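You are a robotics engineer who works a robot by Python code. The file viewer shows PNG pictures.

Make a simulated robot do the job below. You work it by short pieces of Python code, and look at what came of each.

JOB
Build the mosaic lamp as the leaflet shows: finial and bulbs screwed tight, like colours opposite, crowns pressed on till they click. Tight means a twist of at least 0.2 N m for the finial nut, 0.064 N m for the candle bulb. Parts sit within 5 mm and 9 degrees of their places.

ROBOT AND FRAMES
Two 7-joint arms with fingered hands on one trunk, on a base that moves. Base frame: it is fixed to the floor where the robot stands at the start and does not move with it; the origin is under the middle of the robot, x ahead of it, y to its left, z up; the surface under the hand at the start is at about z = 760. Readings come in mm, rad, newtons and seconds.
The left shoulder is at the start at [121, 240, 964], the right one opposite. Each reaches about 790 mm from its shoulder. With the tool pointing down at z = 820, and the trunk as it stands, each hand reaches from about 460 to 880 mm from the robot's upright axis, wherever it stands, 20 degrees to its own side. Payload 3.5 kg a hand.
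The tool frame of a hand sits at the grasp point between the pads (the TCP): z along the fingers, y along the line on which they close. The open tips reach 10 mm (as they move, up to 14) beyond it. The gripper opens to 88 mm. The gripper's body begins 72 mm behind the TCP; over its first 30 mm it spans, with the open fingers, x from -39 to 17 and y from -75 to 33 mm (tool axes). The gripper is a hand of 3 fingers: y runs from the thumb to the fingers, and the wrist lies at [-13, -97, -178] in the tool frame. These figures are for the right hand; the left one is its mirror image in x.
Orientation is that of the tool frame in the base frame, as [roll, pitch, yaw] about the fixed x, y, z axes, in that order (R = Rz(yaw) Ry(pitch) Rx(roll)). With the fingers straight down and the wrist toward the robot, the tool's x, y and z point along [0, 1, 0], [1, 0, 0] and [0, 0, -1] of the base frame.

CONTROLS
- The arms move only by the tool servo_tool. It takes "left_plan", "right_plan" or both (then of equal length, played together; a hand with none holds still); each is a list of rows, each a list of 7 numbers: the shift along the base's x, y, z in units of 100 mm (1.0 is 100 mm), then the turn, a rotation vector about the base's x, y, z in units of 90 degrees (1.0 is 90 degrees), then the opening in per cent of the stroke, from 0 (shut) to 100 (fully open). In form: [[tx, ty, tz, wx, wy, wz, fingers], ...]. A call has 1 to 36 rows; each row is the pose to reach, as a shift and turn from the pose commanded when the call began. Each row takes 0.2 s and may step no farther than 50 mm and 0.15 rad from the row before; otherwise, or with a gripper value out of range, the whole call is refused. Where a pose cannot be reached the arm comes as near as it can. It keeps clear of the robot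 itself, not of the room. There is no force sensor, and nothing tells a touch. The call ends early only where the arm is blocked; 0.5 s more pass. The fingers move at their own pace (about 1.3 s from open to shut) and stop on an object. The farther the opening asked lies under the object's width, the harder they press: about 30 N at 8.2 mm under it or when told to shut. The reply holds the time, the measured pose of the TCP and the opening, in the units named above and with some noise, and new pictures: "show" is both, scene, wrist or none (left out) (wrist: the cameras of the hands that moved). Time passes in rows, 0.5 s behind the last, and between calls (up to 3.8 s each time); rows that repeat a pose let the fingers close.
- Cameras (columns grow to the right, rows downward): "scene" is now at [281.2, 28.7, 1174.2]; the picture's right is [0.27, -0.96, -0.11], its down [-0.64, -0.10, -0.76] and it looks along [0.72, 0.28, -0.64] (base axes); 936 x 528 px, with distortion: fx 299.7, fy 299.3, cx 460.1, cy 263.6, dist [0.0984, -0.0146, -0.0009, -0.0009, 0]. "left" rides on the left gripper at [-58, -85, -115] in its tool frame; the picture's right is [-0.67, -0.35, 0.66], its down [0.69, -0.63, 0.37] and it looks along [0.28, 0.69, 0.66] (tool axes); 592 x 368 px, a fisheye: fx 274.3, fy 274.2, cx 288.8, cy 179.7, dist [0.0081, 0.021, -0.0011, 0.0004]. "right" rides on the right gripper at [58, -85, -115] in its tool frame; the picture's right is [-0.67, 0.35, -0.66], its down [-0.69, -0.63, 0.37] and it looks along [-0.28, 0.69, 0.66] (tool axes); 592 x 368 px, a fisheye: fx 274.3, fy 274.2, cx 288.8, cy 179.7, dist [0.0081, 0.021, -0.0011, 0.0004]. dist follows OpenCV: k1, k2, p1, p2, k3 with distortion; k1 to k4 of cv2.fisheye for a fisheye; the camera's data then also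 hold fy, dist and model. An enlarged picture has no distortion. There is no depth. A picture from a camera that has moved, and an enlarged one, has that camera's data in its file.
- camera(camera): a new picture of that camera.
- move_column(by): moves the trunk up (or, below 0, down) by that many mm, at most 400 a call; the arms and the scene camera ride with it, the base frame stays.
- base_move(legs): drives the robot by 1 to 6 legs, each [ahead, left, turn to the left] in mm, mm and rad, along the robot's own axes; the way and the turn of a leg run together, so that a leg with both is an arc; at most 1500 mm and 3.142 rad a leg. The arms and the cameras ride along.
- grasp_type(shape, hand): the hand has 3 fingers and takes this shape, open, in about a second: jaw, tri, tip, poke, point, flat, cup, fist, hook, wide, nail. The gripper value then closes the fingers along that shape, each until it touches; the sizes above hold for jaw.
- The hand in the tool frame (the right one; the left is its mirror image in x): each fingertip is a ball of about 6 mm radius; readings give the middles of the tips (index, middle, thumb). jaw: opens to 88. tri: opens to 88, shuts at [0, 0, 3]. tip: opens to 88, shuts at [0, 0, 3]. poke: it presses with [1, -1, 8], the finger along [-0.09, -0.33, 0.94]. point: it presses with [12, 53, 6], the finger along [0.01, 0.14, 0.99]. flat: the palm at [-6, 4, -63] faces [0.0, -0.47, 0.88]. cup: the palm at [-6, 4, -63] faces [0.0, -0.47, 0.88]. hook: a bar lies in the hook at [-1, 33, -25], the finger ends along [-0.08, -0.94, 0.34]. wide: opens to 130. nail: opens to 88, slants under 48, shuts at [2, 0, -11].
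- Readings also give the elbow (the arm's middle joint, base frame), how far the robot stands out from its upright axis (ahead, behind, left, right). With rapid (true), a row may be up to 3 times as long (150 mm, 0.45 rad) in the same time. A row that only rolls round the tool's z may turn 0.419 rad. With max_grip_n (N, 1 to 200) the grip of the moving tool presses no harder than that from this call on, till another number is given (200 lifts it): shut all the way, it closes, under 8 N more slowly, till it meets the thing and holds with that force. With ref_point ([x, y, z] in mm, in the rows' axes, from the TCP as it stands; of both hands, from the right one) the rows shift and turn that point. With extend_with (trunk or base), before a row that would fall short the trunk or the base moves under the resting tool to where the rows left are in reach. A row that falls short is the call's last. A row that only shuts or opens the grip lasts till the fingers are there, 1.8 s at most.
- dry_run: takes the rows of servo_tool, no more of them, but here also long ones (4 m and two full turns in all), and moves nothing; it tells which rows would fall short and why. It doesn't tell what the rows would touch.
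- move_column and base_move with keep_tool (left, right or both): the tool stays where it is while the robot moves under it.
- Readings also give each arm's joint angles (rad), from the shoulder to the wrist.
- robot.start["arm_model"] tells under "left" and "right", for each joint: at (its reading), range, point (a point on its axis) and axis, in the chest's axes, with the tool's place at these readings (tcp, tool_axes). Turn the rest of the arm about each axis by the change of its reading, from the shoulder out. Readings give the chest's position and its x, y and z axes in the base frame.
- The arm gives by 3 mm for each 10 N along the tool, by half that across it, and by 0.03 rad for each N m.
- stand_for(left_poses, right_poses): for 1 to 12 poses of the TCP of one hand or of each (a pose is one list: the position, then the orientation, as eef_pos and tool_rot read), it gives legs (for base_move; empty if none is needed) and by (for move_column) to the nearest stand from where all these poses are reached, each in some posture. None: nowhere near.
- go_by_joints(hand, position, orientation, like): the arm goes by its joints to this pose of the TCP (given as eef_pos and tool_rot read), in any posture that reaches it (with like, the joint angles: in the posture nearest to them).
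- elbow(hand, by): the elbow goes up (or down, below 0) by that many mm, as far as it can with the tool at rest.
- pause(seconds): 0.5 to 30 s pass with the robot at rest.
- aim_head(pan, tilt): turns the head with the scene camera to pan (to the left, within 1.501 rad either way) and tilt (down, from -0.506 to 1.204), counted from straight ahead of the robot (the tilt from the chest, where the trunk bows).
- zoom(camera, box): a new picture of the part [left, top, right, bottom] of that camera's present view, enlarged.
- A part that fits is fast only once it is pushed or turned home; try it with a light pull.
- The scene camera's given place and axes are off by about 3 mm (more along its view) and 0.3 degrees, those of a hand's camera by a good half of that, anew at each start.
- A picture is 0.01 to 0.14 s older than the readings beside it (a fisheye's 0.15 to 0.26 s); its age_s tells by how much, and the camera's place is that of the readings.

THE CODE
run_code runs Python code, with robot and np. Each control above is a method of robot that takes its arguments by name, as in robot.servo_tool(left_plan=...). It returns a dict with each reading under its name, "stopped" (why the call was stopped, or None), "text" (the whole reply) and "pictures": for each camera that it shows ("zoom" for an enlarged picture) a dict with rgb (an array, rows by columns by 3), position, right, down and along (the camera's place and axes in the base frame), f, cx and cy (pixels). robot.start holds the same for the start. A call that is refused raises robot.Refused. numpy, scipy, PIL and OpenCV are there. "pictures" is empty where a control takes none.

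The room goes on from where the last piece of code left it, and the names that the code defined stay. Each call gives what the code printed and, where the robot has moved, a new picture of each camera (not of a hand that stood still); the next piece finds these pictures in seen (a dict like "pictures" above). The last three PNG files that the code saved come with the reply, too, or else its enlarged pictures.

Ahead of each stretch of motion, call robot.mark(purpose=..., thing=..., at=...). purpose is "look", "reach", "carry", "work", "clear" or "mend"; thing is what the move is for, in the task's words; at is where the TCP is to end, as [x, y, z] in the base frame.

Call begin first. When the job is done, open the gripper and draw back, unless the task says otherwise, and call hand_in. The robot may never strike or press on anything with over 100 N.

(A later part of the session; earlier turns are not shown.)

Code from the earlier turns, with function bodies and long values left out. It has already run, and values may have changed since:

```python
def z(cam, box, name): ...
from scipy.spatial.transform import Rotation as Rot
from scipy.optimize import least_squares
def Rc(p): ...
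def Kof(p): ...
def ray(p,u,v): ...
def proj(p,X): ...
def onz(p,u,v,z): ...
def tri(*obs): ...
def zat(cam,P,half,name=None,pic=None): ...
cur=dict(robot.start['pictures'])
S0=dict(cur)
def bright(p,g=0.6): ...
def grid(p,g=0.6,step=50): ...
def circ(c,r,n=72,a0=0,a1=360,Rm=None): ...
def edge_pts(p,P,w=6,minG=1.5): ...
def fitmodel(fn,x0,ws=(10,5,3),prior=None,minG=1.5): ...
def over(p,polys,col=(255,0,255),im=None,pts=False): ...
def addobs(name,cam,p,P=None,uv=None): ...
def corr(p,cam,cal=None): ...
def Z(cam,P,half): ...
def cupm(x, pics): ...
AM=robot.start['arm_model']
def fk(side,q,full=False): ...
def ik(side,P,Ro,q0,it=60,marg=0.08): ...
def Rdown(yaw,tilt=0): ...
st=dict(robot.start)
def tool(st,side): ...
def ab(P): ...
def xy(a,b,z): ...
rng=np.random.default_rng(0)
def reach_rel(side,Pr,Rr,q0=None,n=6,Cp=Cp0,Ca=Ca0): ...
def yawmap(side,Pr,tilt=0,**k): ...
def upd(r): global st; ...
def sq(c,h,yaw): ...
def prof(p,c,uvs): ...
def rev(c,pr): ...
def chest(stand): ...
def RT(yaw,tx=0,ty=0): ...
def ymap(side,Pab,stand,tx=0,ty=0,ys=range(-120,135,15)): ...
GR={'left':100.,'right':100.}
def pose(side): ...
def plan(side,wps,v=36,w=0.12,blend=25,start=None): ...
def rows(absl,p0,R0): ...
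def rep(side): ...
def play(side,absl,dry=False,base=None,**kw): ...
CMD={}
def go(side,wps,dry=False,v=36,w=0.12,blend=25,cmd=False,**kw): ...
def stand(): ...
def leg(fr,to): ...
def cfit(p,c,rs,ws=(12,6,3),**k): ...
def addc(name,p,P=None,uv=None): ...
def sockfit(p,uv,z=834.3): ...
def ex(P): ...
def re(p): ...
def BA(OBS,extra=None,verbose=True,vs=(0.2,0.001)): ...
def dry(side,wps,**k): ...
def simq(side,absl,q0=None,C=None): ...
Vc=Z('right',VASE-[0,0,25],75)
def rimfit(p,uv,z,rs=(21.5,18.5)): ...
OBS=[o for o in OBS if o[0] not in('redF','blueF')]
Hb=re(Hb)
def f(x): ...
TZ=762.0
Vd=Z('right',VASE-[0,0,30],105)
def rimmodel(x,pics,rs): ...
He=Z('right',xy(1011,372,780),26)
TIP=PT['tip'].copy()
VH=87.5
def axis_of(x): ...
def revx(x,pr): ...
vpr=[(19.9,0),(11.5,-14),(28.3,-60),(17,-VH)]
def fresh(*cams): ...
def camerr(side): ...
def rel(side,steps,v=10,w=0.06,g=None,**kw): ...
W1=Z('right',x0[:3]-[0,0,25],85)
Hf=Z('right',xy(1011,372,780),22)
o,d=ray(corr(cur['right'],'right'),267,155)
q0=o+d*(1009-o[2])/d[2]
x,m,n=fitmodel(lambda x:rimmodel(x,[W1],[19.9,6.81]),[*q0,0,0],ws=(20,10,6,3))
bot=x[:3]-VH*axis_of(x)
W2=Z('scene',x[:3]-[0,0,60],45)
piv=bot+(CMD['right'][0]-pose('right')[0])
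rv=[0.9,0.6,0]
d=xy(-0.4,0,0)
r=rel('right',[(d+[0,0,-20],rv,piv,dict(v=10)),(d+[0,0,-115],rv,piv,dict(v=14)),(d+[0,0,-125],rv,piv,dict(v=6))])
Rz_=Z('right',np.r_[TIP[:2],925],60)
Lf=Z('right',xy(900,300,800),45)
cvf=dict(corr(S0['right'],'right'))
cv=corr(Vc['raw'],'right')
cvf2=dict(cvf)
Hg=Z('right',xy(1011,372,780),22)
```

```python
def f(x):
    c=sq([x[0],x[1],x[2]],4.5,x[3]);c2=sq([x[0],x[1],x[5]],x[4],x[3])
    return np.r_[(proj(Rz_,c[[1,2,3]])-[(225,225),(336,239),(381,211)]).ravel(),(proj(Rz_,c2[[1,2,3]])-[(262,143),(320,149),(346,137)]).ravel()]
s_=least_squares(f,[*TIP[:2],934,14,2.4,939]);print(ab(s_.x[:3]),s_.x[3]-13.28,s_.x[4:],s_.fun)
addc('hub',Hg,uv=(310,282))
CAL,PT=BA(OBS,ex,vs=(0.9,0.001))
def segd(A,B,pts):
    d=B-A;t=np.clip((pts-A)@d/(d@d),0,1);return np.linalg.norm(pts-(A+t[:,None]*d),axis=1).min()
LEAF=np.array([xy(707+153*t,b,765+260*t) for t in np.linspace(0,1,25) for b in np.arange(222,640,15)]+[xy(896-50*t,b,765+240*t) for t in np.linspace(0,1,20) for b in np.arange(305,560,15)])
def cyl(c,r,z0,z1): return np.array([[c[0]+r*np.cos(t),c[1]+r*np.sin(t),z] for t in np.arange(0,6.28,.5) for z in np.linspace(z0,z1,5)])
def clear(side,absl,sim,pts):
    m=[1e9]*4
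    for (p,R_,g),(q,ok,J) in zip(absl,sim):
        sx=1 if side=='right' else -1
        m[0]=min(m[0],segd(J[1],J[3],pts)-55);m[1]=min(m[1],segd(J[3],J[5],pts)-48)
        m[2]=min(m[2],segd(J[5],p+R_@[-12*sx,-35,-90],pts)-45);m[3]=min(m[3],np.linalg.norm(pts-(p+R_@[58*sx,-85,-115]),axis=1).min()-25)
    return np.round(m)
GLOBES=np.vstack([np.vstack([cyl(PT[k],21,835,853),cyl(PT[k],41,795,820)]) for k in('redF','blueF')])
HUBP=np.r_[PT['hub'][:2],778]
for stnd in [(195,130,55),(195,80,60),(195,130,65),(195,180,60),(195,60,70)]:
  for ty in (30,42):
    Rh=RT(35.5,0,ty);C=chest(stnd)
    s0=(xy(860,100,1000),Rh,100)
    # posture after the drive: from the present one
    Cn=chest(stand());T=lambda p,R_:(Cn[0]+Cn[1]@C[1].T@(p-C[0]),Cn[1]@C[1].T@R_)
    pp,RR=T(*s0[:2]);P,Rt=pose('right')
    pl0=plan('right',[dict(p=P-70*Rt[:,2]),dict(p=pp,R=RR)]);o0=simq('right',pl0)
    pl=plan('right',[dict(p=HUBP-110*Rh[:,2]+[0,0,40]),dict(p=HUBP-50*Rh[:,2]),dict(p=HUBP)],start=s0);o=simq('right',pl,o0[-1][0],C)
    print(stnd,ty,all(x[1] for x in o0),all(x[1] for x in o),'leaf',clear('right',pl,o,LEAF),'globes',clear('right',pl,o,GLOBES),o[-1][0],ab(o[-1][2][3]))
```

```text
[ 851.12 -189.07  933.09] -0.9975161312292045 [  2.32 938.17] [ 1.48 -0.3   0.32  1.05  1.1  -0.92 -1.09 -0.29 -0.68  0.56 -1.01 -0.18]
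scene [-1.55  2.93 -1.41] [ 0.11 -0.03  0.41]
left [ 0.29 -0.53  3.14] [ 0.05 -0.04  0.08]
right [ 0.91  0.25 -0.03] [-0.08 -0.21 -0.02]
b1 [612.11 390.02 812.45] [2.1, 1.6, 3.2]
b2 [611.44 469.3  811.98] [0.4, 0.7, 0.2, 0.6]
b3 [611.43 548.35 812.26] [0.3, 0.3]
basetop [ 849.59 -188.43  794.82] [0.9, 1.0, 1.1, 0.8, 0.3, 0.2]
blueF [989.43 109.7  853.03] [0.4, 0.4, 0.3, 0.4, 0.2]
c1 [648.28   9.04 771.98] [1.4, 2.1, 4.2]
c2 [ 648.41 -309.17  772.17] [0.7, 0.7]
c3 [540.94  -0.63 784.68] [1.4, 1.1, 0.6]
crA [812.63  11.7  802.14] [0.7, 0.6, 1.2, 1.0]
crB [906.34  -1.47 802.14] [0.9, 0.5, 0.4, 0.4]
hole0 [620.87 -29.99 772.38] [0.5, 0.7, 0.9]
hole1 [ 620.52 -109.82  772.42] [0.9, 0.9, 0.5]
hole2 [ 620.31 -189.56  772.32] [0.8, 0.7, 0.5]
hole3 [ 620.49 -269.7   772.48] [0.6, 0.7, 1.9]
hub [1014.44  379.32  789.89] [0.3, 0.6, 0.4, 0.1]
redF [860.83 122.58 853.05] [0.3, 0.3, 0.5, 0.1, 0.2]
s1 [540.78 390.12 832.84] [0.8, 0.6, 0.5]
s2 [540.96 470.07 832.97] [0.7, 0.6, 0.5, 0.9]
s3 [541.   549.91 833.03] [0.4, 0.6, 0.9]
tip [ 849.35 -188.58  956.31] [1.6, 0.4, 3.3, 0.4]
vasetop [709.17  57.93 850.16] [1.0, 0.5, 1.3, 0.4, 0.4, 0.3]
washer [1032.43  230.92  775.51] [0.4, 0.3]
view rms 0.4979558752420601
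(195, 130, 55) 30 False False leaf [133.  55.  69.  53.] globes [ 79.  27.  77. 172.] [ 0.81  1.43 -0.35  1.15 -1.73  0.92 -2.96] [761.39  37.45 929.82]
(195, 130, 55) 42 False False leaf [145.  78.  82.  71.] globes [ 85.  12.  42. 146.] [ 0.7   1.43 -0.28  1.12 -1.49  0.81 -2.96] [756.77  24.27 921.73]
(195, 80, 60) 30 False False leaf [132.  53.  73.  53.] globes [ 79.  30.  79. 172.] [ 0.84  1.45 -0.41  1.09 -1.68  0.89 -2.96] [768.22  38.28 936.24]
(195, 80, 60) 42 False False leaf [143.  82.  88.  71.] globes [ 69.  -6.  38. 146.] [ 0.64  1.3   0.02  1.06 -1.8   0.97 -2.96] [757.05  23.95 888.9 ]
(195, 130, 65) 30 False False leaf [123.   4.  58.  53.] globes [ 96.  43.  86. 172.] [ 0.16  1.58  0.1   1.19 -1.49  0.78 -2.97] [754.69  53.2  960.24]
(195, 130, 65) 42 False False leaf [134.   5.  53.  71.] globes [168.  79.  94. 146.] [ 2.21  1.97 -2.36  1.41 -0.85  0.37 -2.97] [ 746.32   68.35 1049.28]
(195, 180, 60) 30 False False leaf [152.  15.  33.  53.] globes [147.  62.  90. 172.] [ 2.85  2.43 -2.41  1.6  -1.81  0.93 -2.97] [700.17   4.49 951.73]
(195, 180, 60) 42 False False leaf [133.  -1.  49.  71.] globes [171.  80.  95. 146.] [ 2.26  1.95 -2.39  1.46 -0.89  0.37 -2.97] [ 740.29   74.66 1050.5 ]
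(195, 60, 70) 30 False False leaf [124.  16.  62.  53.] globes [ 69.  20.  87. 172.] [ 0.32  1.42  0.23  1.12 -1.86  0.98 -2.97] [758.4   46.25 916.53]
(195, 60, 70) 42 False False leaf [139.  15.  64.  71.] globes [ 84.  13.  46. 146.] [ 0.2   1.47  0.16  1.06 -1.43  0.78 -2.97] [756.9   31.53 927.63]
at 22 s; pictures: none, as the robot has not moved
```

```python
def skew(a): return np.array([[0,-a[2],a[1]],[a[2],0,-a[0]],[-a[1],a[0],0]])
KM={}
for sd in AM:
    m=AM[sd];ax=np.array(m['axis']);ax/=np.linalg.norm(ax,axis=1)[:,None]
    KM[sd]=dict(ax=ax,pt=np.array(m['point']),K=np.array([skew(a) for a in ax]),at=np.array(m['at']),tcp=np.array(m['tcp']),R=Rot.from_matrix(np.array(m['tool_axes']).T).as_matrix(),rg=np.array(m['range']))
def fkb(side,Q):
    m=KM[side];N=len(Q);Rt=np.tile(np.eye(3),(N,1,1));t=np.zeros((N,3));pts=np.zeros((N,7,3));axs=np.zeros((N,7,3));D=Q-m['at']
    for i in range(7):
        pts[:,i]=Rt@m['pt'][i]+t;axs[:,i]=Rt@m['ax'][i];K=m['K'][i]
        Ri=np.eye(3)+np.sin(D[:,i])[:,None,None]*K+(1-np.cos(D[:,i]))[:,None,None]*(K@K)
        Rt=Rt@Ri;t=pts[:,i]-Rt@m['pt'][i]
    return Rt@m['tcp']+t,Rt@m['R'],pts,axs
def ikb(side,P,Ro,Q,it=40,marg=0.03):
    rg=KM[side]['rg'];lo,hi=rg[:,0]+marg,rg[:,1]-marg;Q=np.clip(np.array(Q,float),lo,hi)
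    for k in range(it):
        p,r,pts,axs=fkb(side,Q)
        e=np.c_[(P-p)/200,Rot.from_matrix(Ro@r.transpose(0,2,1)).as_rotvec()];en=np.linalg.norm(e,axis=1)
        if en.max()<2e-3: break
        J=np.concatenate([np.cross(axs,p[:,None]-pts)/200,axs],2).transpose(0,2,1);free=np.ones((len(Q),7))
        for _ in range(2):
            Jf=J*free[:,None];dq=(Jf.transpose(0,2,1)@np.linalg.solve(Jf@Jf.transpose(0,2,1)+0.002*np.eye(6),e[...,None]))[...,0]
            free=free*((Q+dq>=lo)&(Q+dq<=hi))
        dq*=np.minimum(1,0.5/(np.abs(dq).max(1)+1e-9))[:,None];Q=np.clip(Q+dq,lo,hi)
    return Q,en<4e-3,pts
def sols(side,P,R_,C,n=300):
    rg=KM[side]['rg'];Q,ok,pts=ikb(side,C[1].T@(P-C[0]),C[1].T@R_,rng.uniform(rg[:,0],rg[:,1],(n,7)))
    Q=Q[ok];J=C[0]+pts[ok]@C[1].T;mg=np.minimum(Q-rg[:,0],rg[:,1]-Q);return Q,J,mg.min(1)
def show(side,P,R_,C,obs=None,k=8):
    Q,J,mg=sols(side,P,R_,C);seen_=[]
    for i in np.argsort(-mg):
        if any(np.abs(Q[i]-s).max()<0.7 for s in seen_): continue
        seen_.append(Q[i]);cl=clear(side,[(P,R_,0)],[(0,0,J[i])],obs) if obs is not None else ''
        print('  ',Q[i],'m %.2f'%mg[i],'elb',np.round(ab(J[i][3])),cl)
        if len(seen_)>=k: break
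OB=np.vstack([LEAF,GLOBES])
print('hub');show('right',HUBP,RT(35.5,0,32),chest((195,110,55)),OB,12)
print('lamp from H');show('right',np.r_[TIP[:2],950],RT(0,0,32),chest((195,110,55)),None,10)
print('lamp from V');show('right',np.r_[TIP[:2],950],RT(0,0,32),chest((190,-20,30)),None,10)
```

```text
hub
   [ 1.6   0.56  1.63  0.96  0.23 -1.85 -0.01] m 0.93 elb [711. 266. 906.] [ 13. -40.  83.  59.]
   [ 1.24  0.66  0.98  0.96  0.95 -1.85  0.39] m 0.92 elb [723. 199. 843.] [-21. -30.  83.  59.]
   [ 0.98  1.24 -0.25  0.94  1.93 -1.14  0.48] m 0.90 elb [765.  69. 902.] [47.  7. 83. 59.]
   [1.66 0.57 1.74 0.96 2.1  1.81 1.91] m 0.76 elb [711. 271. 921.] [ 20. -41.  83.  59.]
   [ 1.25  1.46 -1.01  0.96  2.43 -0.83  0.27] m 0.43 elb [772.  64. 964.] [86. 44. 83. 59.]
   [ 1.84  1.46 -2.08  0.96 -0.27  0.67  2.61] m 0.40 elb [ 770.   94. 1024.] [95. 24. 83. 59.]
   [ 1.94  0.7   2.26  0.95 -0.59 -1.52 -0.46] m 0.30 elb [721. 267. 996.] [ 50. -43.  83.  59.]
   [ 1.01  0.92  0.4   0.94 -2.59  1.55  2.77] m 0.23 elb [745. 120. 847.] [ 24. -15.  83.  59.]
   [ 2.01  1.4  -2.43  0.95 -2.69 -0.68 -0.39] m 0.13 elb [ 766.  113. 1041.] [85. 12. 83. 59.]
   [2.02 0.79 2.47 0.95 1.51 1.37 1.8 ] m 0.10 elb [ 727.  253. 1021.] [ 57. -43.  83.  59.]
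   [ 1.37  1.48 -1.24  0.96 -0.96  0.78  2.92] m 0.08 elb [772.  67. 979.] [96. 43. 83. 59.]
lamp from H
   [-0.5   0.92  1.93  1.42  2.31 -2.25  1.02] m 0.55 elb [ 566. -206.  895.] 
   [-0.49  0.92  1.94  1.42 -2.46  2.26  2.54] m 0.40 elb [ 567. -205.  893.] 
   [2.6  1.63 1.22 1.35 0.84 2.5  0.88] m 0.36 elb [ 724.  -10. 1110.] 
   [ 2.62  1.63  1.21  1.35 -0.36 -2.48 -0.31] m 0.35 elb [ 723.  -10. 1112.] 
   [-0.59  2.23 -1.89  1.43  0.82  2.51  0.91] m 0.34 elb [ 719.  -10. 1102.] 
   [-0.47  2.24 -1.95  1.42 -0.45 -2.43 -0.31] m 0.33 elb [ 714.  -11. 1110.] 
   [-0.91  0.82  1.69  1.43 -1.71  1.67  2.79] m 0.21 elb [ 501. -236.  968.] 
   [ 0.28  2.4  -2.23  1.4   0.73  1.91  1.29] m 0.16 elb [ 660.  -33. 1168.] 
   [ 0.28  2.4  -2.24  1.39 -1.19 -1.9  -0.63] m 0.16 elb [ 659.  -34. 1168.] 
   [-1.03  0.81  1.62  1.43  2.51 -1.54  0.56] m 0.13 elb [ 490. -237.  993.] 
lamp from V
   [-0.5   1.48  1.24  1.91  2.02 -1.31  1.27] m 0.60 elb [ 532. -446.  989.] 
   [ 0.44  1.15  0.91  1.95  2.04 -2.18  1.6 ] m 0.57 elb [ 611. -374.  857.] 
   [ 2.43  0.47  1.79  1.99 -0.54 -2.14 -0.44] m 0.52 elb [ 667.  -24. 1136.] 
   [2.44 0.47 1.79 1.99 1.13 2.13 1.23] m 0.52 elb [ 666.  -24. 1137.] 
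   [-0.66  1.5   1.33  1.91 -1.78  1.21 -2.58] m 0.42 elb [ 524. -448. 1008.] 
   [ 0.08  1.33  0.98  1.93 -2.22  1.74 -2.78] m 0.23 elb [ 571. -421.  911.] 
   [ 2.14  2.35 -1.61  1.99  2.1  -1.05  1.09] m 0.21 elb [ 507. -435. 1043.] 
   [ 2.16  2.35 -1.62  1.99 -1.61  1.06 -2.62] m 0.21 elb [ 507. -435. 1041.] 
   [ 1.42  2.41 -1.18  1.98 -1.11  0.7  -2.72] m 0.15 elb [ 490. -408. 1123.] 
   [ 2.9   0.65  2.04  1.98 -1.16 -1.42 -0.85] m 0.07 elb [ 603.  -96. 1238.]
at 22 s; pictures: none, as the robot has not moved
```

```python
def sweep(side,P,C,y0=0,n=200,step=6,ty=0,maxj=0.45):
    Q,J,mg=sols(side,P,RT(y0,0,ty),C,n);keep=[]
    for i in np.argsort(-mg):
        if J[i][3][2]>930 and not any(np.abs(Q[i]-Q[j]).max()<0.5 for j in keep): keep.append(i)
    Q0=Q[keep];lim=np.zeros((len(Q0),2))
    if not len(Q0): return Q0,lim,[]
    for s_i,sg in enumerate((-1,1)):
        Qc=Q0.copy();alive=np.ones(len(Q0),bool)
        for k in range(1,50):
            Qn,ok,pts=ikb(side,C[1].T@(P-C[0]),C[1].T@RT(y0+sg*k*step,0,ty),Qc,it=10,marg=0.06)
            alive&=ok&(np.abs(Qn-Qc).max(1)<maxj)&((C[0]+pts[:,3]@C[1].T)[:,2]>880);lim[alive,s_i]=sg*k*step;Qc=Qn
            if not alive.any(): break
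    return Q0,lim+y0,[ab(J[i][3]) for i in keep]
for stnd in [(190,-20,30),(190,-60,15)]:
    Q0,lim,el=sweep('right',np.r_[TIP[:2],965],chest(stnd));print(stnd)
    for i in np.argsort(lim[:,0]-lim[:,1])[:9]: print('  ',Q0[i],lim[i],np.round(el[i]))
```

```text
(190, -20, 30)
   [2.14 0.18 1.42 2.03 1.15 2.08 1.27] [-120.  294.] [ 658.   49. 1040.]
   [1.88 0.26 1.19 2.02 0.99 2.59 1.03] [-120.  294.] [687.  18. 970.]
   [2.71 0.24 1.9  2.02 1.19 1.26 1.54] [-120.  294.] [ 584.   26. 1188.]
   [ 2.45  0.17  1.68  2.03 -0.97 -1.62 -0.75] [-150.  198.] [ 619.   51. 1122.]
   [ 2.82  0.29  2.    2.02 -1.39 -1.08 -0.94] [-150.  198.] [ 568.    6. 1216.]
   [ 2.06  0.2   1.35  2.03 -0.44 -2.22 -0.35] [-150.  192.] [ 668.   42. 1018.]
   [ 1.82  0.28  1.15  2.02  0.14 -2.74  0.17] [-150.  192.] [692.   8. 957.]
   [ 0.64  1.41  0.56  1.96  2.18 -2.62  1.83] [-84.  84.] [ 644. -367.  933.]
   [ 0.2   1.64  0.76  1.94  2.02 -2.11  1.59] [-84.  84.] [ 606. -401.  995.]
(190, -60, 15)
   [ 1.82 -0.12  0.96  1.86  0.07 -2.56  0.39] [-126.  132.] [624. -58. 930.]
   [ 2.36 -0.26  1.65  1.87 -0.81 -1.75 -0.33] [-126.  132.] [ 565.   -5. 1052.]
   [ 2.8  -0.1   2.22  1.86 -1.33 -1.16 -0.58] [-126.  132.] [ 522.  -32. 1163.]
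   [ 1.85 -0.14  0.99  1.86  1.16  2.51  1.48] [-96. 132.] [621. -53. 936.]
   [ 1.4   1.06 -0.19  1.84  2.07 -2.73  2.  ] [-84. 102.] [ 661. -382.  938.]
   [ 2.75  1.49 -2.16  1.86  1.91 -1.37  1.51] [-84. 102.] [ 572. -426. 1152.]
   [ 1.59  1.36 -0.61  1.85  1.93 -2.14  1.75] [-84. 102.] [ 633. -428. 1011.]
   [ 2.16  1.54 -1.39  1.87  1.91 -1.69  1.61] [-84. 102.] [ 599. -440. 1090.]
   [ 2.68 -0.17  2.07  1.87  1.22  1.33  1.86] [-42. 132.] [ 533.  -17. 1132.]
at 22 s; pictures: none, as the robot has not moved
```

```python
HST=(195,110,55)
P,Rt=CMD['right']
robot.mark(purpose='clear',thing='vase',at=list(map(float,xy(815,-270,980))))
pl=[(P,Rt,75)]+plan('right',[dict(p=P-55*Rt[:,2],g=100,v=22),dict(p=xy(815,-270,980),R=RT(-8,0,36))],start=(P,Rt,75))
o=simq('right',pl);print(all(x[1] for x in o),o[-1][0])
r=play('right',pl,base=(P,Rt))
C=chest(HST);Cn=chest(stand());T=lambda p,R_:(Cn[0]+Cn[1]@C[1].T@(p-C[0]),Cn[1]@C[1].T@R_)
Rh=RT(35.5,0,32);pp,RR=T(xy(880,70,1060),Rh);print(ab(pp))
show('right',pp,RR,Cn,None,10)
```

```text
True [ 1.89  2.53 -1.44  1.88 -1.32  1.01 -2.79]
right t 25.6 ab [ 815.46 -269.22  980.3 ] yaw -8.2 tilt [-0.21 36.1  -0.12] w 85.6 elb [ 421.27 -431.41 1083.7 ] q [ 1.78  2.55 -1.4   1.89 -1.21  0.94 -2.81]
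[ 777.26 -331.68 1060.  ]
   [-0.14  1.47  1.57  1.39 -2.3   2.39  2.62] m 0.38 elb [ 538. -426.  971.] 
   [ 2.72  0.99  1.47  1.44 -0.56 -2.61 -0.19] m 0.25 elb [ 630. -176. 1198.] 
   [-0.41  1.46  1.66  1.39  2.62 -2.17  1.11] m 0.24 elb [ 513. -437.  989.] 
   [2.7  0.99 1.47 1.44 0.41 2.65 0.77] m 0.21 elb [ 633. -175. 1195.] 
   [-0.86  1.43  1.81  1.4  -1.65  1.87  2.81] m 0.20 elb [ 475. -447. 1030.] 
   [ 2.7   2.38 -1.47  1.44 -2.02  2.18  2.67] m 0.18 elb [ 508. -424.  995.] 
   [ 2.58  2.39 -1.42  1.44  2.66 -2.09  0.99] m 0.17 elb [ 499. -427. 1004.] 
   [ 1.77  2.49 -1.22  1.43 -1.17  1.63  2.68] m 0.07 elb [ 442. -420. 1088.] 
   [-1.12  1.39  1.88  1.4   2.77 -1.7   0.7 ] m 0.03 elb [ 454. -446. 1061.]
at 26 s; pictures: scene, right
```

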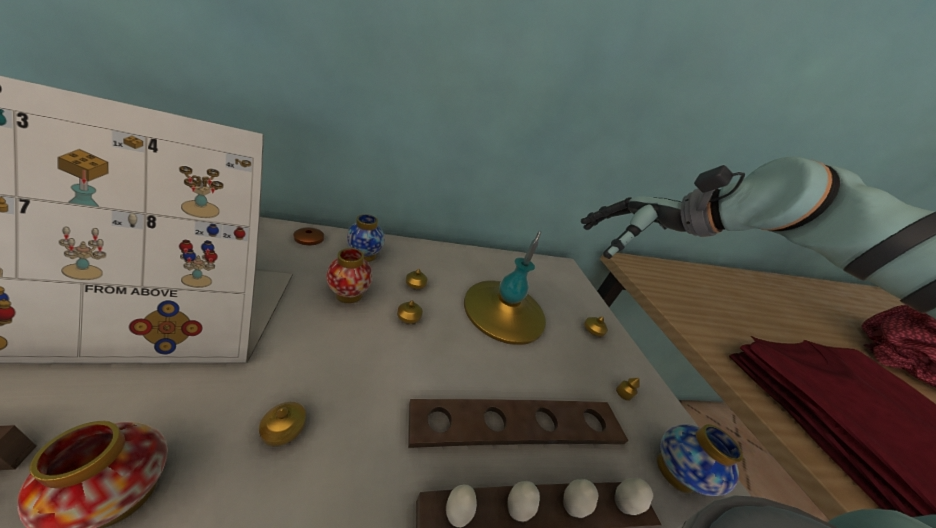

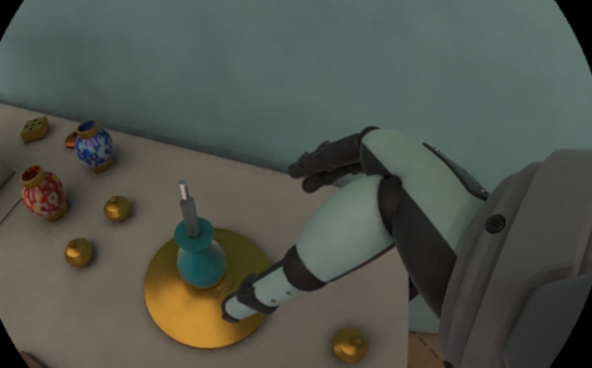

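```python
cur.update(seen)
def jpath(side,q0,q1,C,n=15):
    Q=np.linspace(q0,q1,n);p,r,pts,_=fkb(side,Q);return [(C[0]+C[1]@a,C[1]@b,0) for a,b in zip(p,r)],[(q,True,C[0]+j@C[1].T) for q,j in zip(Q,pts)]
def Cnow(): return np.array(st['chest position']),Rot.from_matrix(np.array(st['chest axes']).T).as_matrix()
RODP=cyl(TIP,8,880,958)
for pre_ in [(880,150,1050),(850,150,1070),(900,120,1000)]:
    pp,RR=T(xy(*pre_),Rh);Q,J,mg=sols('right',pp,RR,Cn)
    sel=(Q[:,4]>1)&(Q[:,5]<0)&(Q[:,2]<0)&(Q[:,0]>0.8);i=np.where(sel)[0][np.argmax(mg[sel])];q1=Q[i]
    a,o=jpath('right',st['right_joint angles'],q1,Cn)
    print(pre_,np.round(ab(pp)),q1,'m %.2f'%mg[i],np.round(ab(J[i][3])),'rod',clear('right',a,o,RODP),min(np.linalg.norm(RODP-x[0],axis=1).min() for x in a),'minz',min(x[0][2] for x in a))
    pl=plan('right',[dict(p=xy(965,235,985)),dict(p=HUBP-60*Rh[:,2]+[0,0,20]),dict(p=HUBP)],start=(xy(*pre_),Rh,100));o=simq('right',pl,q1,C)
    print('    ',all(x[1] for x in o),'leaf',clear('right',pl,o,LEAF),'globes',clear('right',pl,o,GLOBES),o[-1][0],ab(o[-1][2][3]))
```

```text
(880, 150, 1050) [ 810. -259. 1050.] [ 2.72  2.33 -1.63  1.59  2.49 -1.88  1.04] m 0.24 [ 525. -417. 1002.] rod [326. 222. 124. 179.] 75.86984302138595 minz 982.6318659513299
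     True leaf [104.  36.  80.  53.] globes [112.  62.  83. 168.] [ 1.58  1.5  -1.61  0.96  2.83 -0.71  0.04] [ 772.04   76.27 1000.15]
(850, 150, 1070) [ 783. -246. 1070.] [ 2.37  2.35 -1.35  1.67  2.6  -1.78  1.04] m 0.21 [ 496. -426. 1029.] rod [346. 222. 124. 179.] 75.86984302138595 minz 982.6318659513299
     True leaf [104.  36.  77.  53.] globes [112.  62.  83. 168.] [ 1.58  1.5  -1.61  0.96  2.83 -0.71  0.04] [ 772.03   76.32 1000.23]
(900, 120, 1000) [ 816. -294. 1000.] [ 2.19  2.41 -1.53  1.56  2.63 -1.51  0.61] m 0.15 [ 476. -430. 1035.] rod [355. 222. 124. 179.] 75.86984302138595 minz 982.6318659513299
     True leaf [104.  36.  80.  53.] globes [112.  62.  83. 168.] [ 1.58  1.5  -1.61  0.96  2.83 -0.71  0.04] [ 772.04   76.29 1000.16]
at 26 s; pictures: none, as the robot has not moved
```

```python
def eul(R_): return [float(v) for v in Rot.from_matrix(R_).as_euler('xyz')]
def fl(v): return [float(a) for a in v]
pp,RR=T(xy(880,150,1050),Rh)
robot.mark(purpose='reach',thing='hub',at=fl(HUBP))
r=upd(robot.go_by_joints(hand='right',position=fl(pp),orientation=eul(RR),like=[2.5,2.33,-1.5,1.59,2.55,-1.88,1.04]));rep('right')
t0=st['time'];r=upd(robot.base_move(legs=[leg(stand(),HST)]));print(stand(),st['time']-t0);rep('right')
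```

```text
right t 29.6 ab [ 810.15 -258.2  1050.2 ] yaw 11.4 tilt [ 0.03 31.97  0.02] w 85.6 elb [ 493.23 -429.07 1046.  ] q [ 2.27  2.32 -1.41  1.59  2.58 -1.64  0.87]
[189.16 111.02  55.02] 2.0
right t 31.6 ab [ 874.92  152.91 1050.3 ] yaw 35.8 tilt [-0.03 31.8  -0.02] w 85.6 elb [ 658.78 -135.97 1047.4 ] q [ 2.27  2.32 -1.41  1.59  2.58 -1.64  0.87]
at 32 s; pictures: scene, right, left
```

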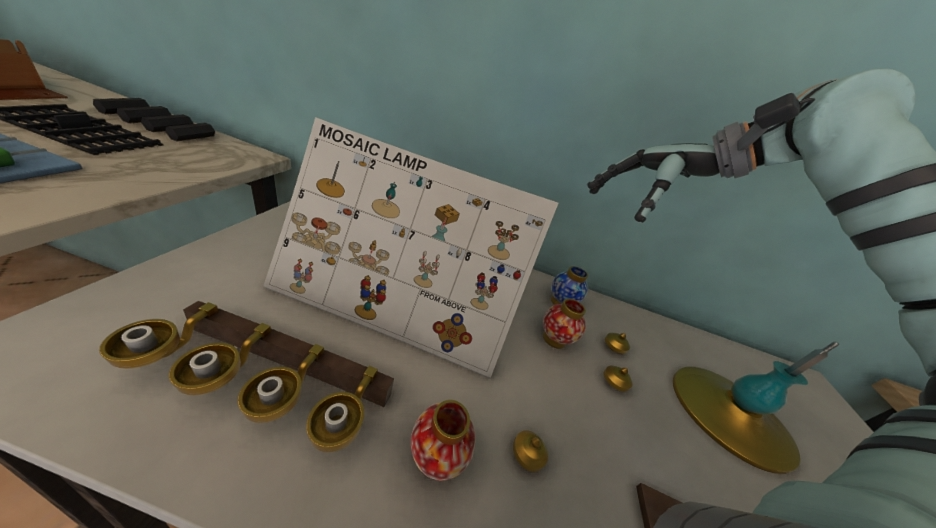

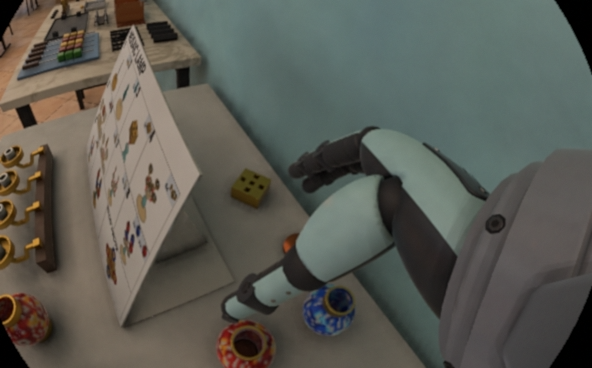

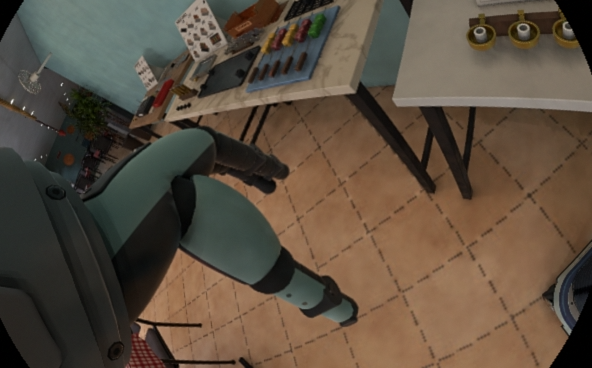

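```python
cur.update(seen);print(camerr('right'),camerr('left'))
Lc=corr(cur['left'],'left');print('wall',[ab(onz(Lc,*uv,0)) for uv in [(365,87),(385,86)]])
Rc_=corr(cur['right'],'right');print('far edge',[ab(onz(Rc_,*uv,TZ)) for uv in [(207,84),(306,210),(400,330)]])
Hh_=Z('right',PT['hub'],26);grid(Hh_).save('l1.png')
Wl=Z('left',xy(1100,900,0),25);grid(Wl).save('l2.png')
Sa=Z('scene',xy(560,510,820),85);grid(Sa).save('l3.png')
```

```text
[  55.36  -83.94 -116.1 ] [ -59.54  -85.77 -115.82]
wall [array([1110.29, 1515.08,    0.  ]), array([1104.06, 1366.63,    0.  ])]
far edge [array([1085.91,  817.57,  762.  ]), array([1093.42,  296.29,  762.  ]), array([1094.86,    9.64,  762.  ])]
at 32 s; pictures: l1.png, l2.png, l3.png
```

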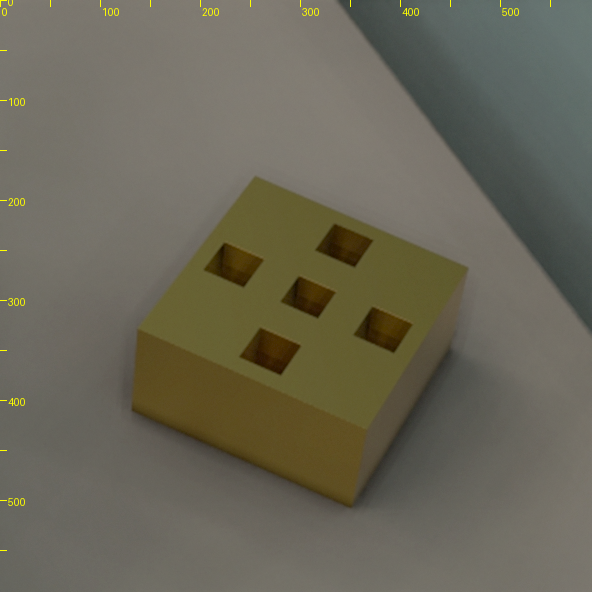

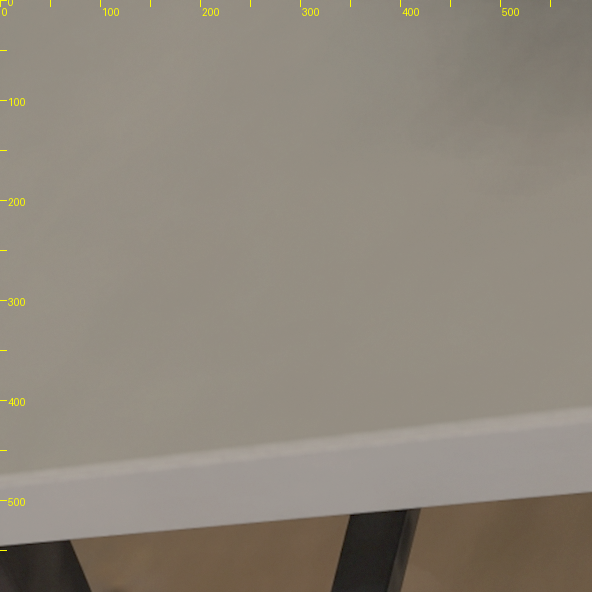

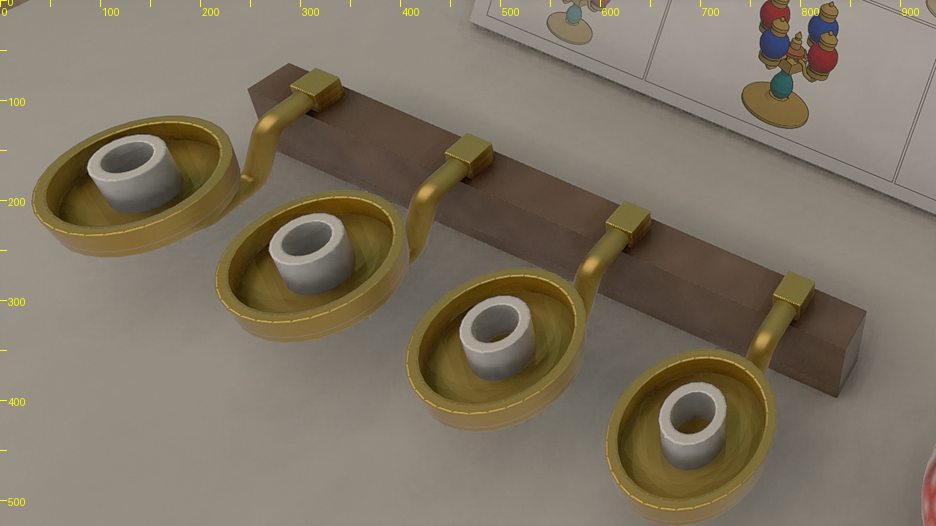

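```python
addc('hub',Hh_,uv=(308,297))
for nm,uv,uvb in (('1',(693,408),(794,287)),('2',(495,322),(628,217)),('3',(307,238),(469,149))):
    c,rs,m,n=cfit(Sa,onz(Sa,*uv,833),[11,7.4],ws=(5,3,2));addc('s'+nm,Sa,c);print(ab(c),rs,m);addc('b'+nm,Sa,uv=uvb)
c,rs,m,n=cfit(Sa,onz(Sa,127,157,833),[11,7.4],ws=(5,3,2));print('s4',ab(c),ab(onz(Sa,315,83,812.3)))
Gg=Z('right',xy(925,115,850),65)
for n in('redF','blueF'):
    c,rs,m,k=cfit(Gg,PT[n],[20.3,17.2],ws=(8,4,2));print(n,ab(c),rs,m,k);addc(n,Gg,c)
Bb=Z('scene',np.r_[TIP[:2],880],70)
OBS=[o for o in OBS if not(o[0]=='c1' and o[1]=='left') and not(o[0]=='tip' and o[1]=='left')]
CAL,PT=BA(OBS,ex,vs=(0.9,0.001))
Hh_=re(Hh_)
def line(A,B,n=12,m=.08): return np.array(A)+np.linspace(m,1-m,n)[:,None]*(np.array(B)-np.array(A))
def sqe(c,h,yaw,Rm=np.eye(3),n=12):
    s_=(sq([0,0,0],h,yaw))@Rm.T+np.array(c);return [line(s_[i],s_[i+1],n) for i in range(4)]
def f(x):
    t=sq([x[0],x[1],x[2]],x[3],x[4]);b=sq([x[0],x[1],x[5]],x[3],x[4])
    o=[(proj(Hh_,t[:4])-[(255,177),(138,329),(366,429),(469,268)]).ravel(),(proj(Hh_,b[[1,2]])-[(132,410),(352,507)]).ravel(),(x[:3]-PT['hub'])*2]
    return np.concatenate(o)
s_=least_squares(f,[*PT['hub'],28,49,760]);print(ab(s_.x[:3]),s_.x[3],s_.x[4]-13.28,s_.x[5],s_.fun);HUB=s_.x.copy()
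for uvs in ([(301,277),(282,303),(318,317),(336,291)],[(261,329),(240,357),(280,374),(301,344)],[(335,224),(316,250),(355,266),(374,240)]):
    q=np.array([onz(Hh_,*uv,HUB[2]) for uv in uvs]);print(np.linalg.norm(q-np.roll(q,1,0),axis=1),np.linalg.norm(q.mean(0)-HUB[:3]))
over(re(Bb),[[PT['tip']],circ(np.r_[PT['tip'][:2],882.3],19.9)]).save('l1.png')
```

```text
[540.82 389.54 833.  ] [11.1   7.43] 0.24
[540.96 469.62 833.  ] [11.12  7.44] 0.25
[541.12 549.76 833.  ] [11.11  7.42] 0.26
s4 [541.29 630.13 833.  ] [611.43 628.54 812.3 ]
redF [861.54 123.69 853.05] [20.38 17.45] 0.23 134
blueF [989.57 110.57 853.03] [20.43 17.27] 0.25 141
scene [-2.18  2.84 -1.59] [0.11 0.01 0.39]
left [ 0.44 -0.46  2.97] [ 0.04 -0.07  0.1 ]
right [ 0.73  0.1  -0.5 ] [-0.11 -0.19 -0.05]
b1 [611.79 390.05 812.53] [2.4, 1.9, 3.0, 0.7]
b2 [611.21 469.33 812.18] [0.5, 0.5, 0.1, 0.7, 0.4]
b3 [611.14 548.4  812.48] [0.3, 0.5, 0.5]
basetop [ 849.58 -188.37  794.82] [0.8, 0.9, 0.4, 0.8, 0.3, 0.1]
blueF [989.14 109.76 853.13] [0.5, 0.3, 0.4, 0.6, 0.3, 0.2]
c1 [648.62   9.08 772.17] [0.9, 0.8]
c2 [ 648.24 -309.07  772.1 ] [0.5, 0.7]
c3 [540.77  -0.36 784.7 ] [1.5, 1.1, 0.9]
crA [812.48  11.85 802.2 ] [0.6, 0.7, 0.8, 0.9]
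crB [906.2   -1.34 802.2 ] [0.8, 0.7, 0.5, 0.5]
hole0 [620.74 -29.77 772.36] [0.6, 0.9, 1.3]
hole1 [ 620.4  -109.64  772.37] [0.9, 0.8, 0.0]
hole2 [ 620.21 -189.45  772.23] [1.0, 0.5, 0.8]
hole3 [ 620.41 -269.69  772.38] [0.4, 0.5, 1.1]
hub [1013.57  378.28  790.26] [0.1, 0.6, 0.4, 0.1, 0.2]
redF [860.78 122.79 853.08] [0.3, 0.2, 0.5, 0.1, 0.3, 0.4]
s1 [540.57 390.13 833.05] [0.6, 0.8, 0.5, 0.4]
s2 [540.73 470.06 833.16] [0.6, 0.7, 0.5, 0.9, 0.2]
s3 [540.81 549.89 833.22] [0.3, 0.6, 0.8, 0.2]
tip [ 849.48 -188.42  956.71] [0.8, 0.5, 0.3]
vasetop [708.98  58.11 850.27] [1.0, 0.3, 0.7, 0.3, 0.4, 0.2]
washer [1032.32  231.    775.51] [0.4, 0.3]
view rms 0.4935422549718075
[1013.94  378.31  790.47] 28.680503325182258 35.71962503509246 761.2333436772932 [ 0.05 -0.59  0.32  0.03  0.88  0.87 -1.02 -0.01  0.08 -0.42 -0.71  0.3   0.7   0.24  0.43]
[9.   9.63 9.09 9.5 ] 0.31801846946394
[ 9.91  9.91 10.02 10.43] 19.070656388187132
[10.35 10.14 10.21 10.13] 19.791844671504094
at 32 s; pictures: l1.png
```

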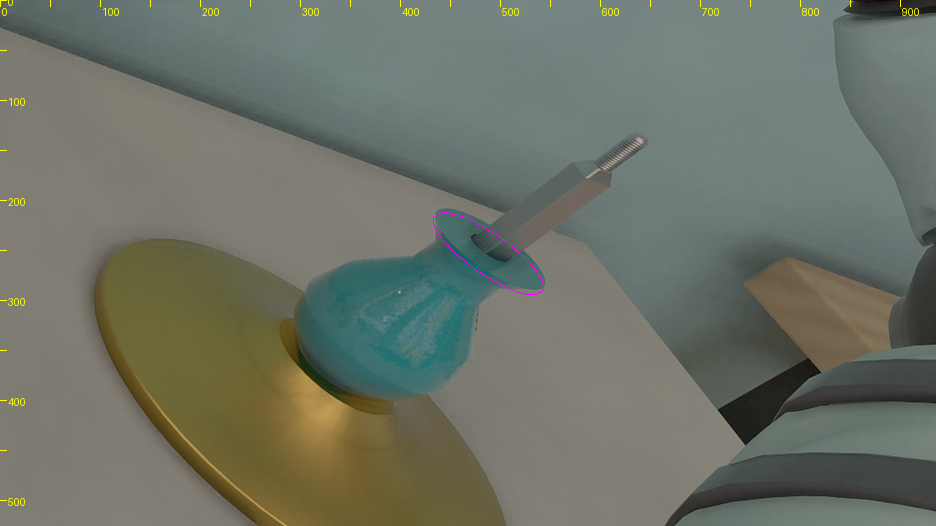

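```python
TZ=761.5;Rh=RT(35.7,0,32);Gh=np.r_[HUB[:2],779]+Rh@[2,0,-3]
preh=Gh-50*Rh[:,2]+[0,0,15]
wps=[dict(p=xy(965,235,985),R=Rh),dict(p=preh,g=90,v=28)]
pl=plan('right',wps);o=simq('right',pl+plan('right',[dict(p=Gh)],start=pl[-1]))
print(all(x[1] for x in o),clear('right',pl,o,LEAF),clear('right',pl,o,GLOBES),o[len(pl)-1][0],ab(o[len(pl)-1][2][3]),o[-1][0])
t=dry('right',wps+[dict(p=Gh)]);print(t)
if t.startswith('every'):
    robot.mark(purpose='reach',thing='hub',at=fl(Gh));r=play('right',pl)
```

```text
True [112.  37.  79.  51.] [130. 100. 110. 179.] [ 1.67  1.5  -1.57  0.8   2.83 -0.94  0.13] [ 763.65   74.32 1015.93] [ 1.57  1.45 -1.57  0.88  2.83 -0.76  0.05]
every row is in reach [15 rows]
right t 34.6 ab [1029.34  354.43  839.5 ] yaw 35.7 tilt [ 0.03 32.09  0.02] w 77.4 elb [ 760.91   66.9  1016.5 ] q [ 1.67  1.52 -1.56  0.84  2.82 -0.94  0.13]
at 35 s; pictures: scene, right
```

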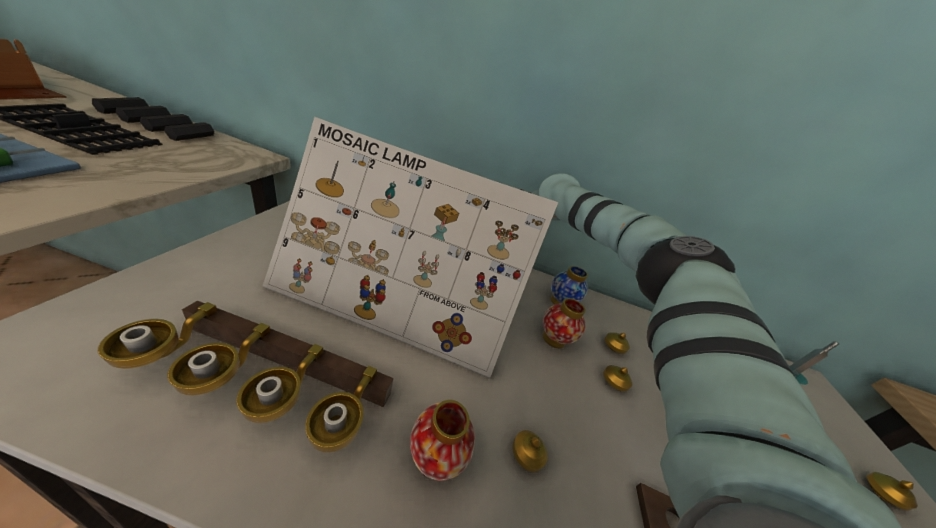

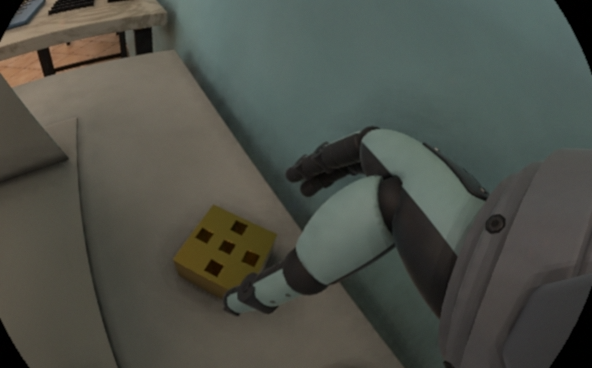

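```python
cur.update(seen);print(camerr('right'))
MNT={'right':np.array([57.5,-84.7,-115.5]),'left':np.array([-58.2,-84.9,-115.5])}
def tc(p,side):
    """the same picture, with the camera placed from the commanded TCP"""
    raw=dict(p['raw']);raw['position']=CMD[side][0]+pose(side)[1]@MNT[side]
    q=corr(raw,side);q.update(rgb=p['rgb'],raw=p['raw'],cam=side);return q
HS,HH,HC,HK,HR=28.65,29.,4.7,5.05,19.4
def hubm(x,pics,edges=(0,1,2,3)):
    Rm=Rot.from_rotvec([x[4],x[5],0]).as_matrix()@Rot.from_euler('z',x[3],degrees=True).as_matrix();c=np.array(x[:3])
    e=sqe(c,HS,0,Rm,24);ls=[e[i] for i in edges]+sqe(c,HC,0,Rm,6)
    for t in range(4): ls+=sqe(c+Rm@[HR*np.cos(t*np.pi/2),HR*np.sin(t*np.pi/2),0],HK,0,Rm,6)
    return [(p,l_) for p in pics for l_ in ls]
H1=Z('right',HUB[:3],65);H1t=tc(H1,'right')
x,m,n=fitmodel(lambda x:hubm(x,[H1]),[*HUB[:3],HUB[4],0,0],ws=(12,6,3));print(ab(x[:3]),x[3]-13.28,np.degrees(x[4:]),m,n);addc('hub',H1,x[:3])
x,m,n=fitmodel(lambda x:hubm(x,[H1t]),x,ws=(12,6,3));print(ab(x[:3]),x[3]-13.28,np.degrees(x[4:]),m,n)
over(H1t,[l_ for p,l_ in hubm(x,[H1t])]).save('l1.png')
```

```text
[  57.72  -85.06 -115.55]
[1012.42  379.21  789.46] 35.50841880747715 [-0.17 -0.21] 0.4986830811957172 209
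[1012.8   381.74  789.83] 35.495308536007215 [-0.21 -0.24] 0.48150207078935864 209
at 35 s; pictures: l1.png
```

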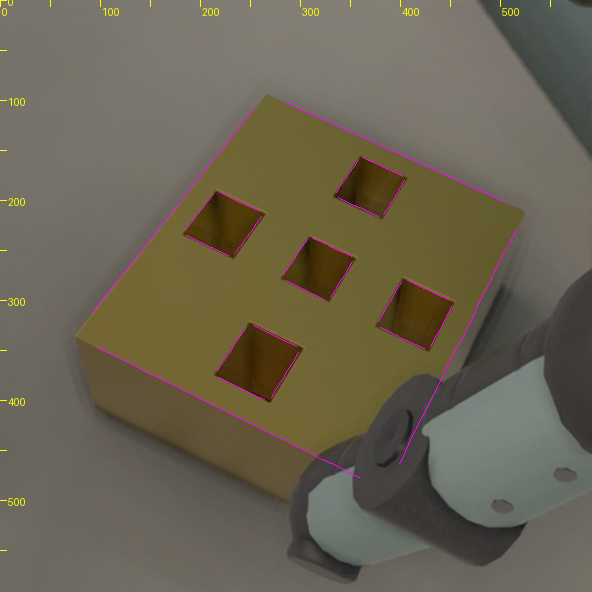

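```python
Gh=np.r_[x[:2],x[2]-11.5]+Rh@[2,0,-3];Rh=RT(35.5,0,32)
pl=plan('right',[dict(p=Gh,R=Rh,g=84,v=18)],start=(*CMD['right'],GR['right']));pl+=[(Gh,Rh,84),(Gh,Rh,0)]
r=play('right',pl,base=CMD['right'],max_grip_n=28);print(st['right_fingertips'])
```

```text
right t 37.7 ab [1015.18  379.76  779.8 ] yaw 35.7 tilt [ 0.03 31.97  0.02] w 45.4 elb [767.19  71.28 981.3 ] q [ 1.42  1.46 -1.28  0.91  2.61 -0.8   0.17]
[[5.6, 32.1, 2.9], [-9.0, 32.3, 2.7], [-0.3, -32.3, 2.2]]
at 38 s; pictures: scene, right
```

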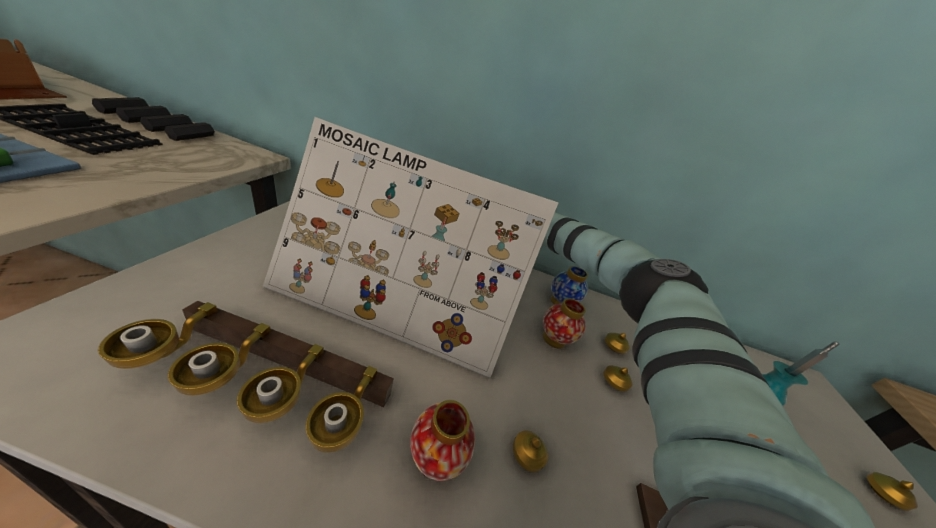

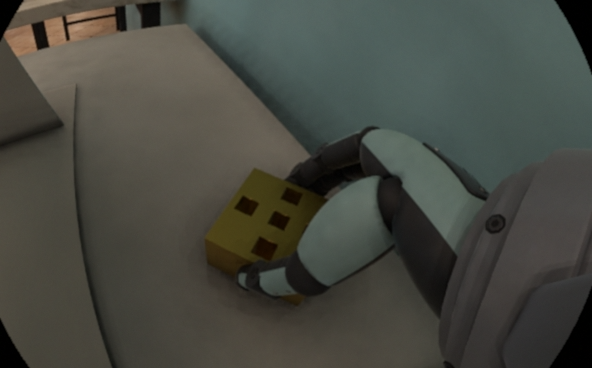

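```python
P,Rt=CMD['right']
wps=[dict(p=P+[0,0,45],v=16),dict(p=xy(995,290,900),v=28),dict(p=xy(905,130,1000),R=RT(25,0,32),v=30)]
pl=plan('right',wps,start=(P,Rt,0));o=simq('right',pl)
print(all(x[1] for x in o),clear('right',pl,o,LEAF),clear('right',pl,o,GLOBES),min(np.linalg.norm(GLOBES-x[0],axis=1).min() for x in pl),o[-1][0]);print(dry('right',wps))
robot.mark(purpose='carry',thing='hub',at=fl(np.r_[TIP[:2],900]))
r=play('right',pl,base=(P,Rt))
```

```text
True [106.  31.  74.  37.] [100.  57.  90. 175.] 131.00096610726268 [ 1.54  2.47 -1.28  1.66  2.76 -1.06  0.48]
every row is in reach [16 rows]
right t 41.3 ab [907.26 128.84 997.8 ] yaw 25.1 tilt [ 0.26 32.2   0.14] w 44.0 elb [ 615.4  -151.72 1080.9 ] q [ 1.81  2.44 -1.38  1.65  2.61 -1.19  0.63]
at 41 s; pictures: scene, right
```

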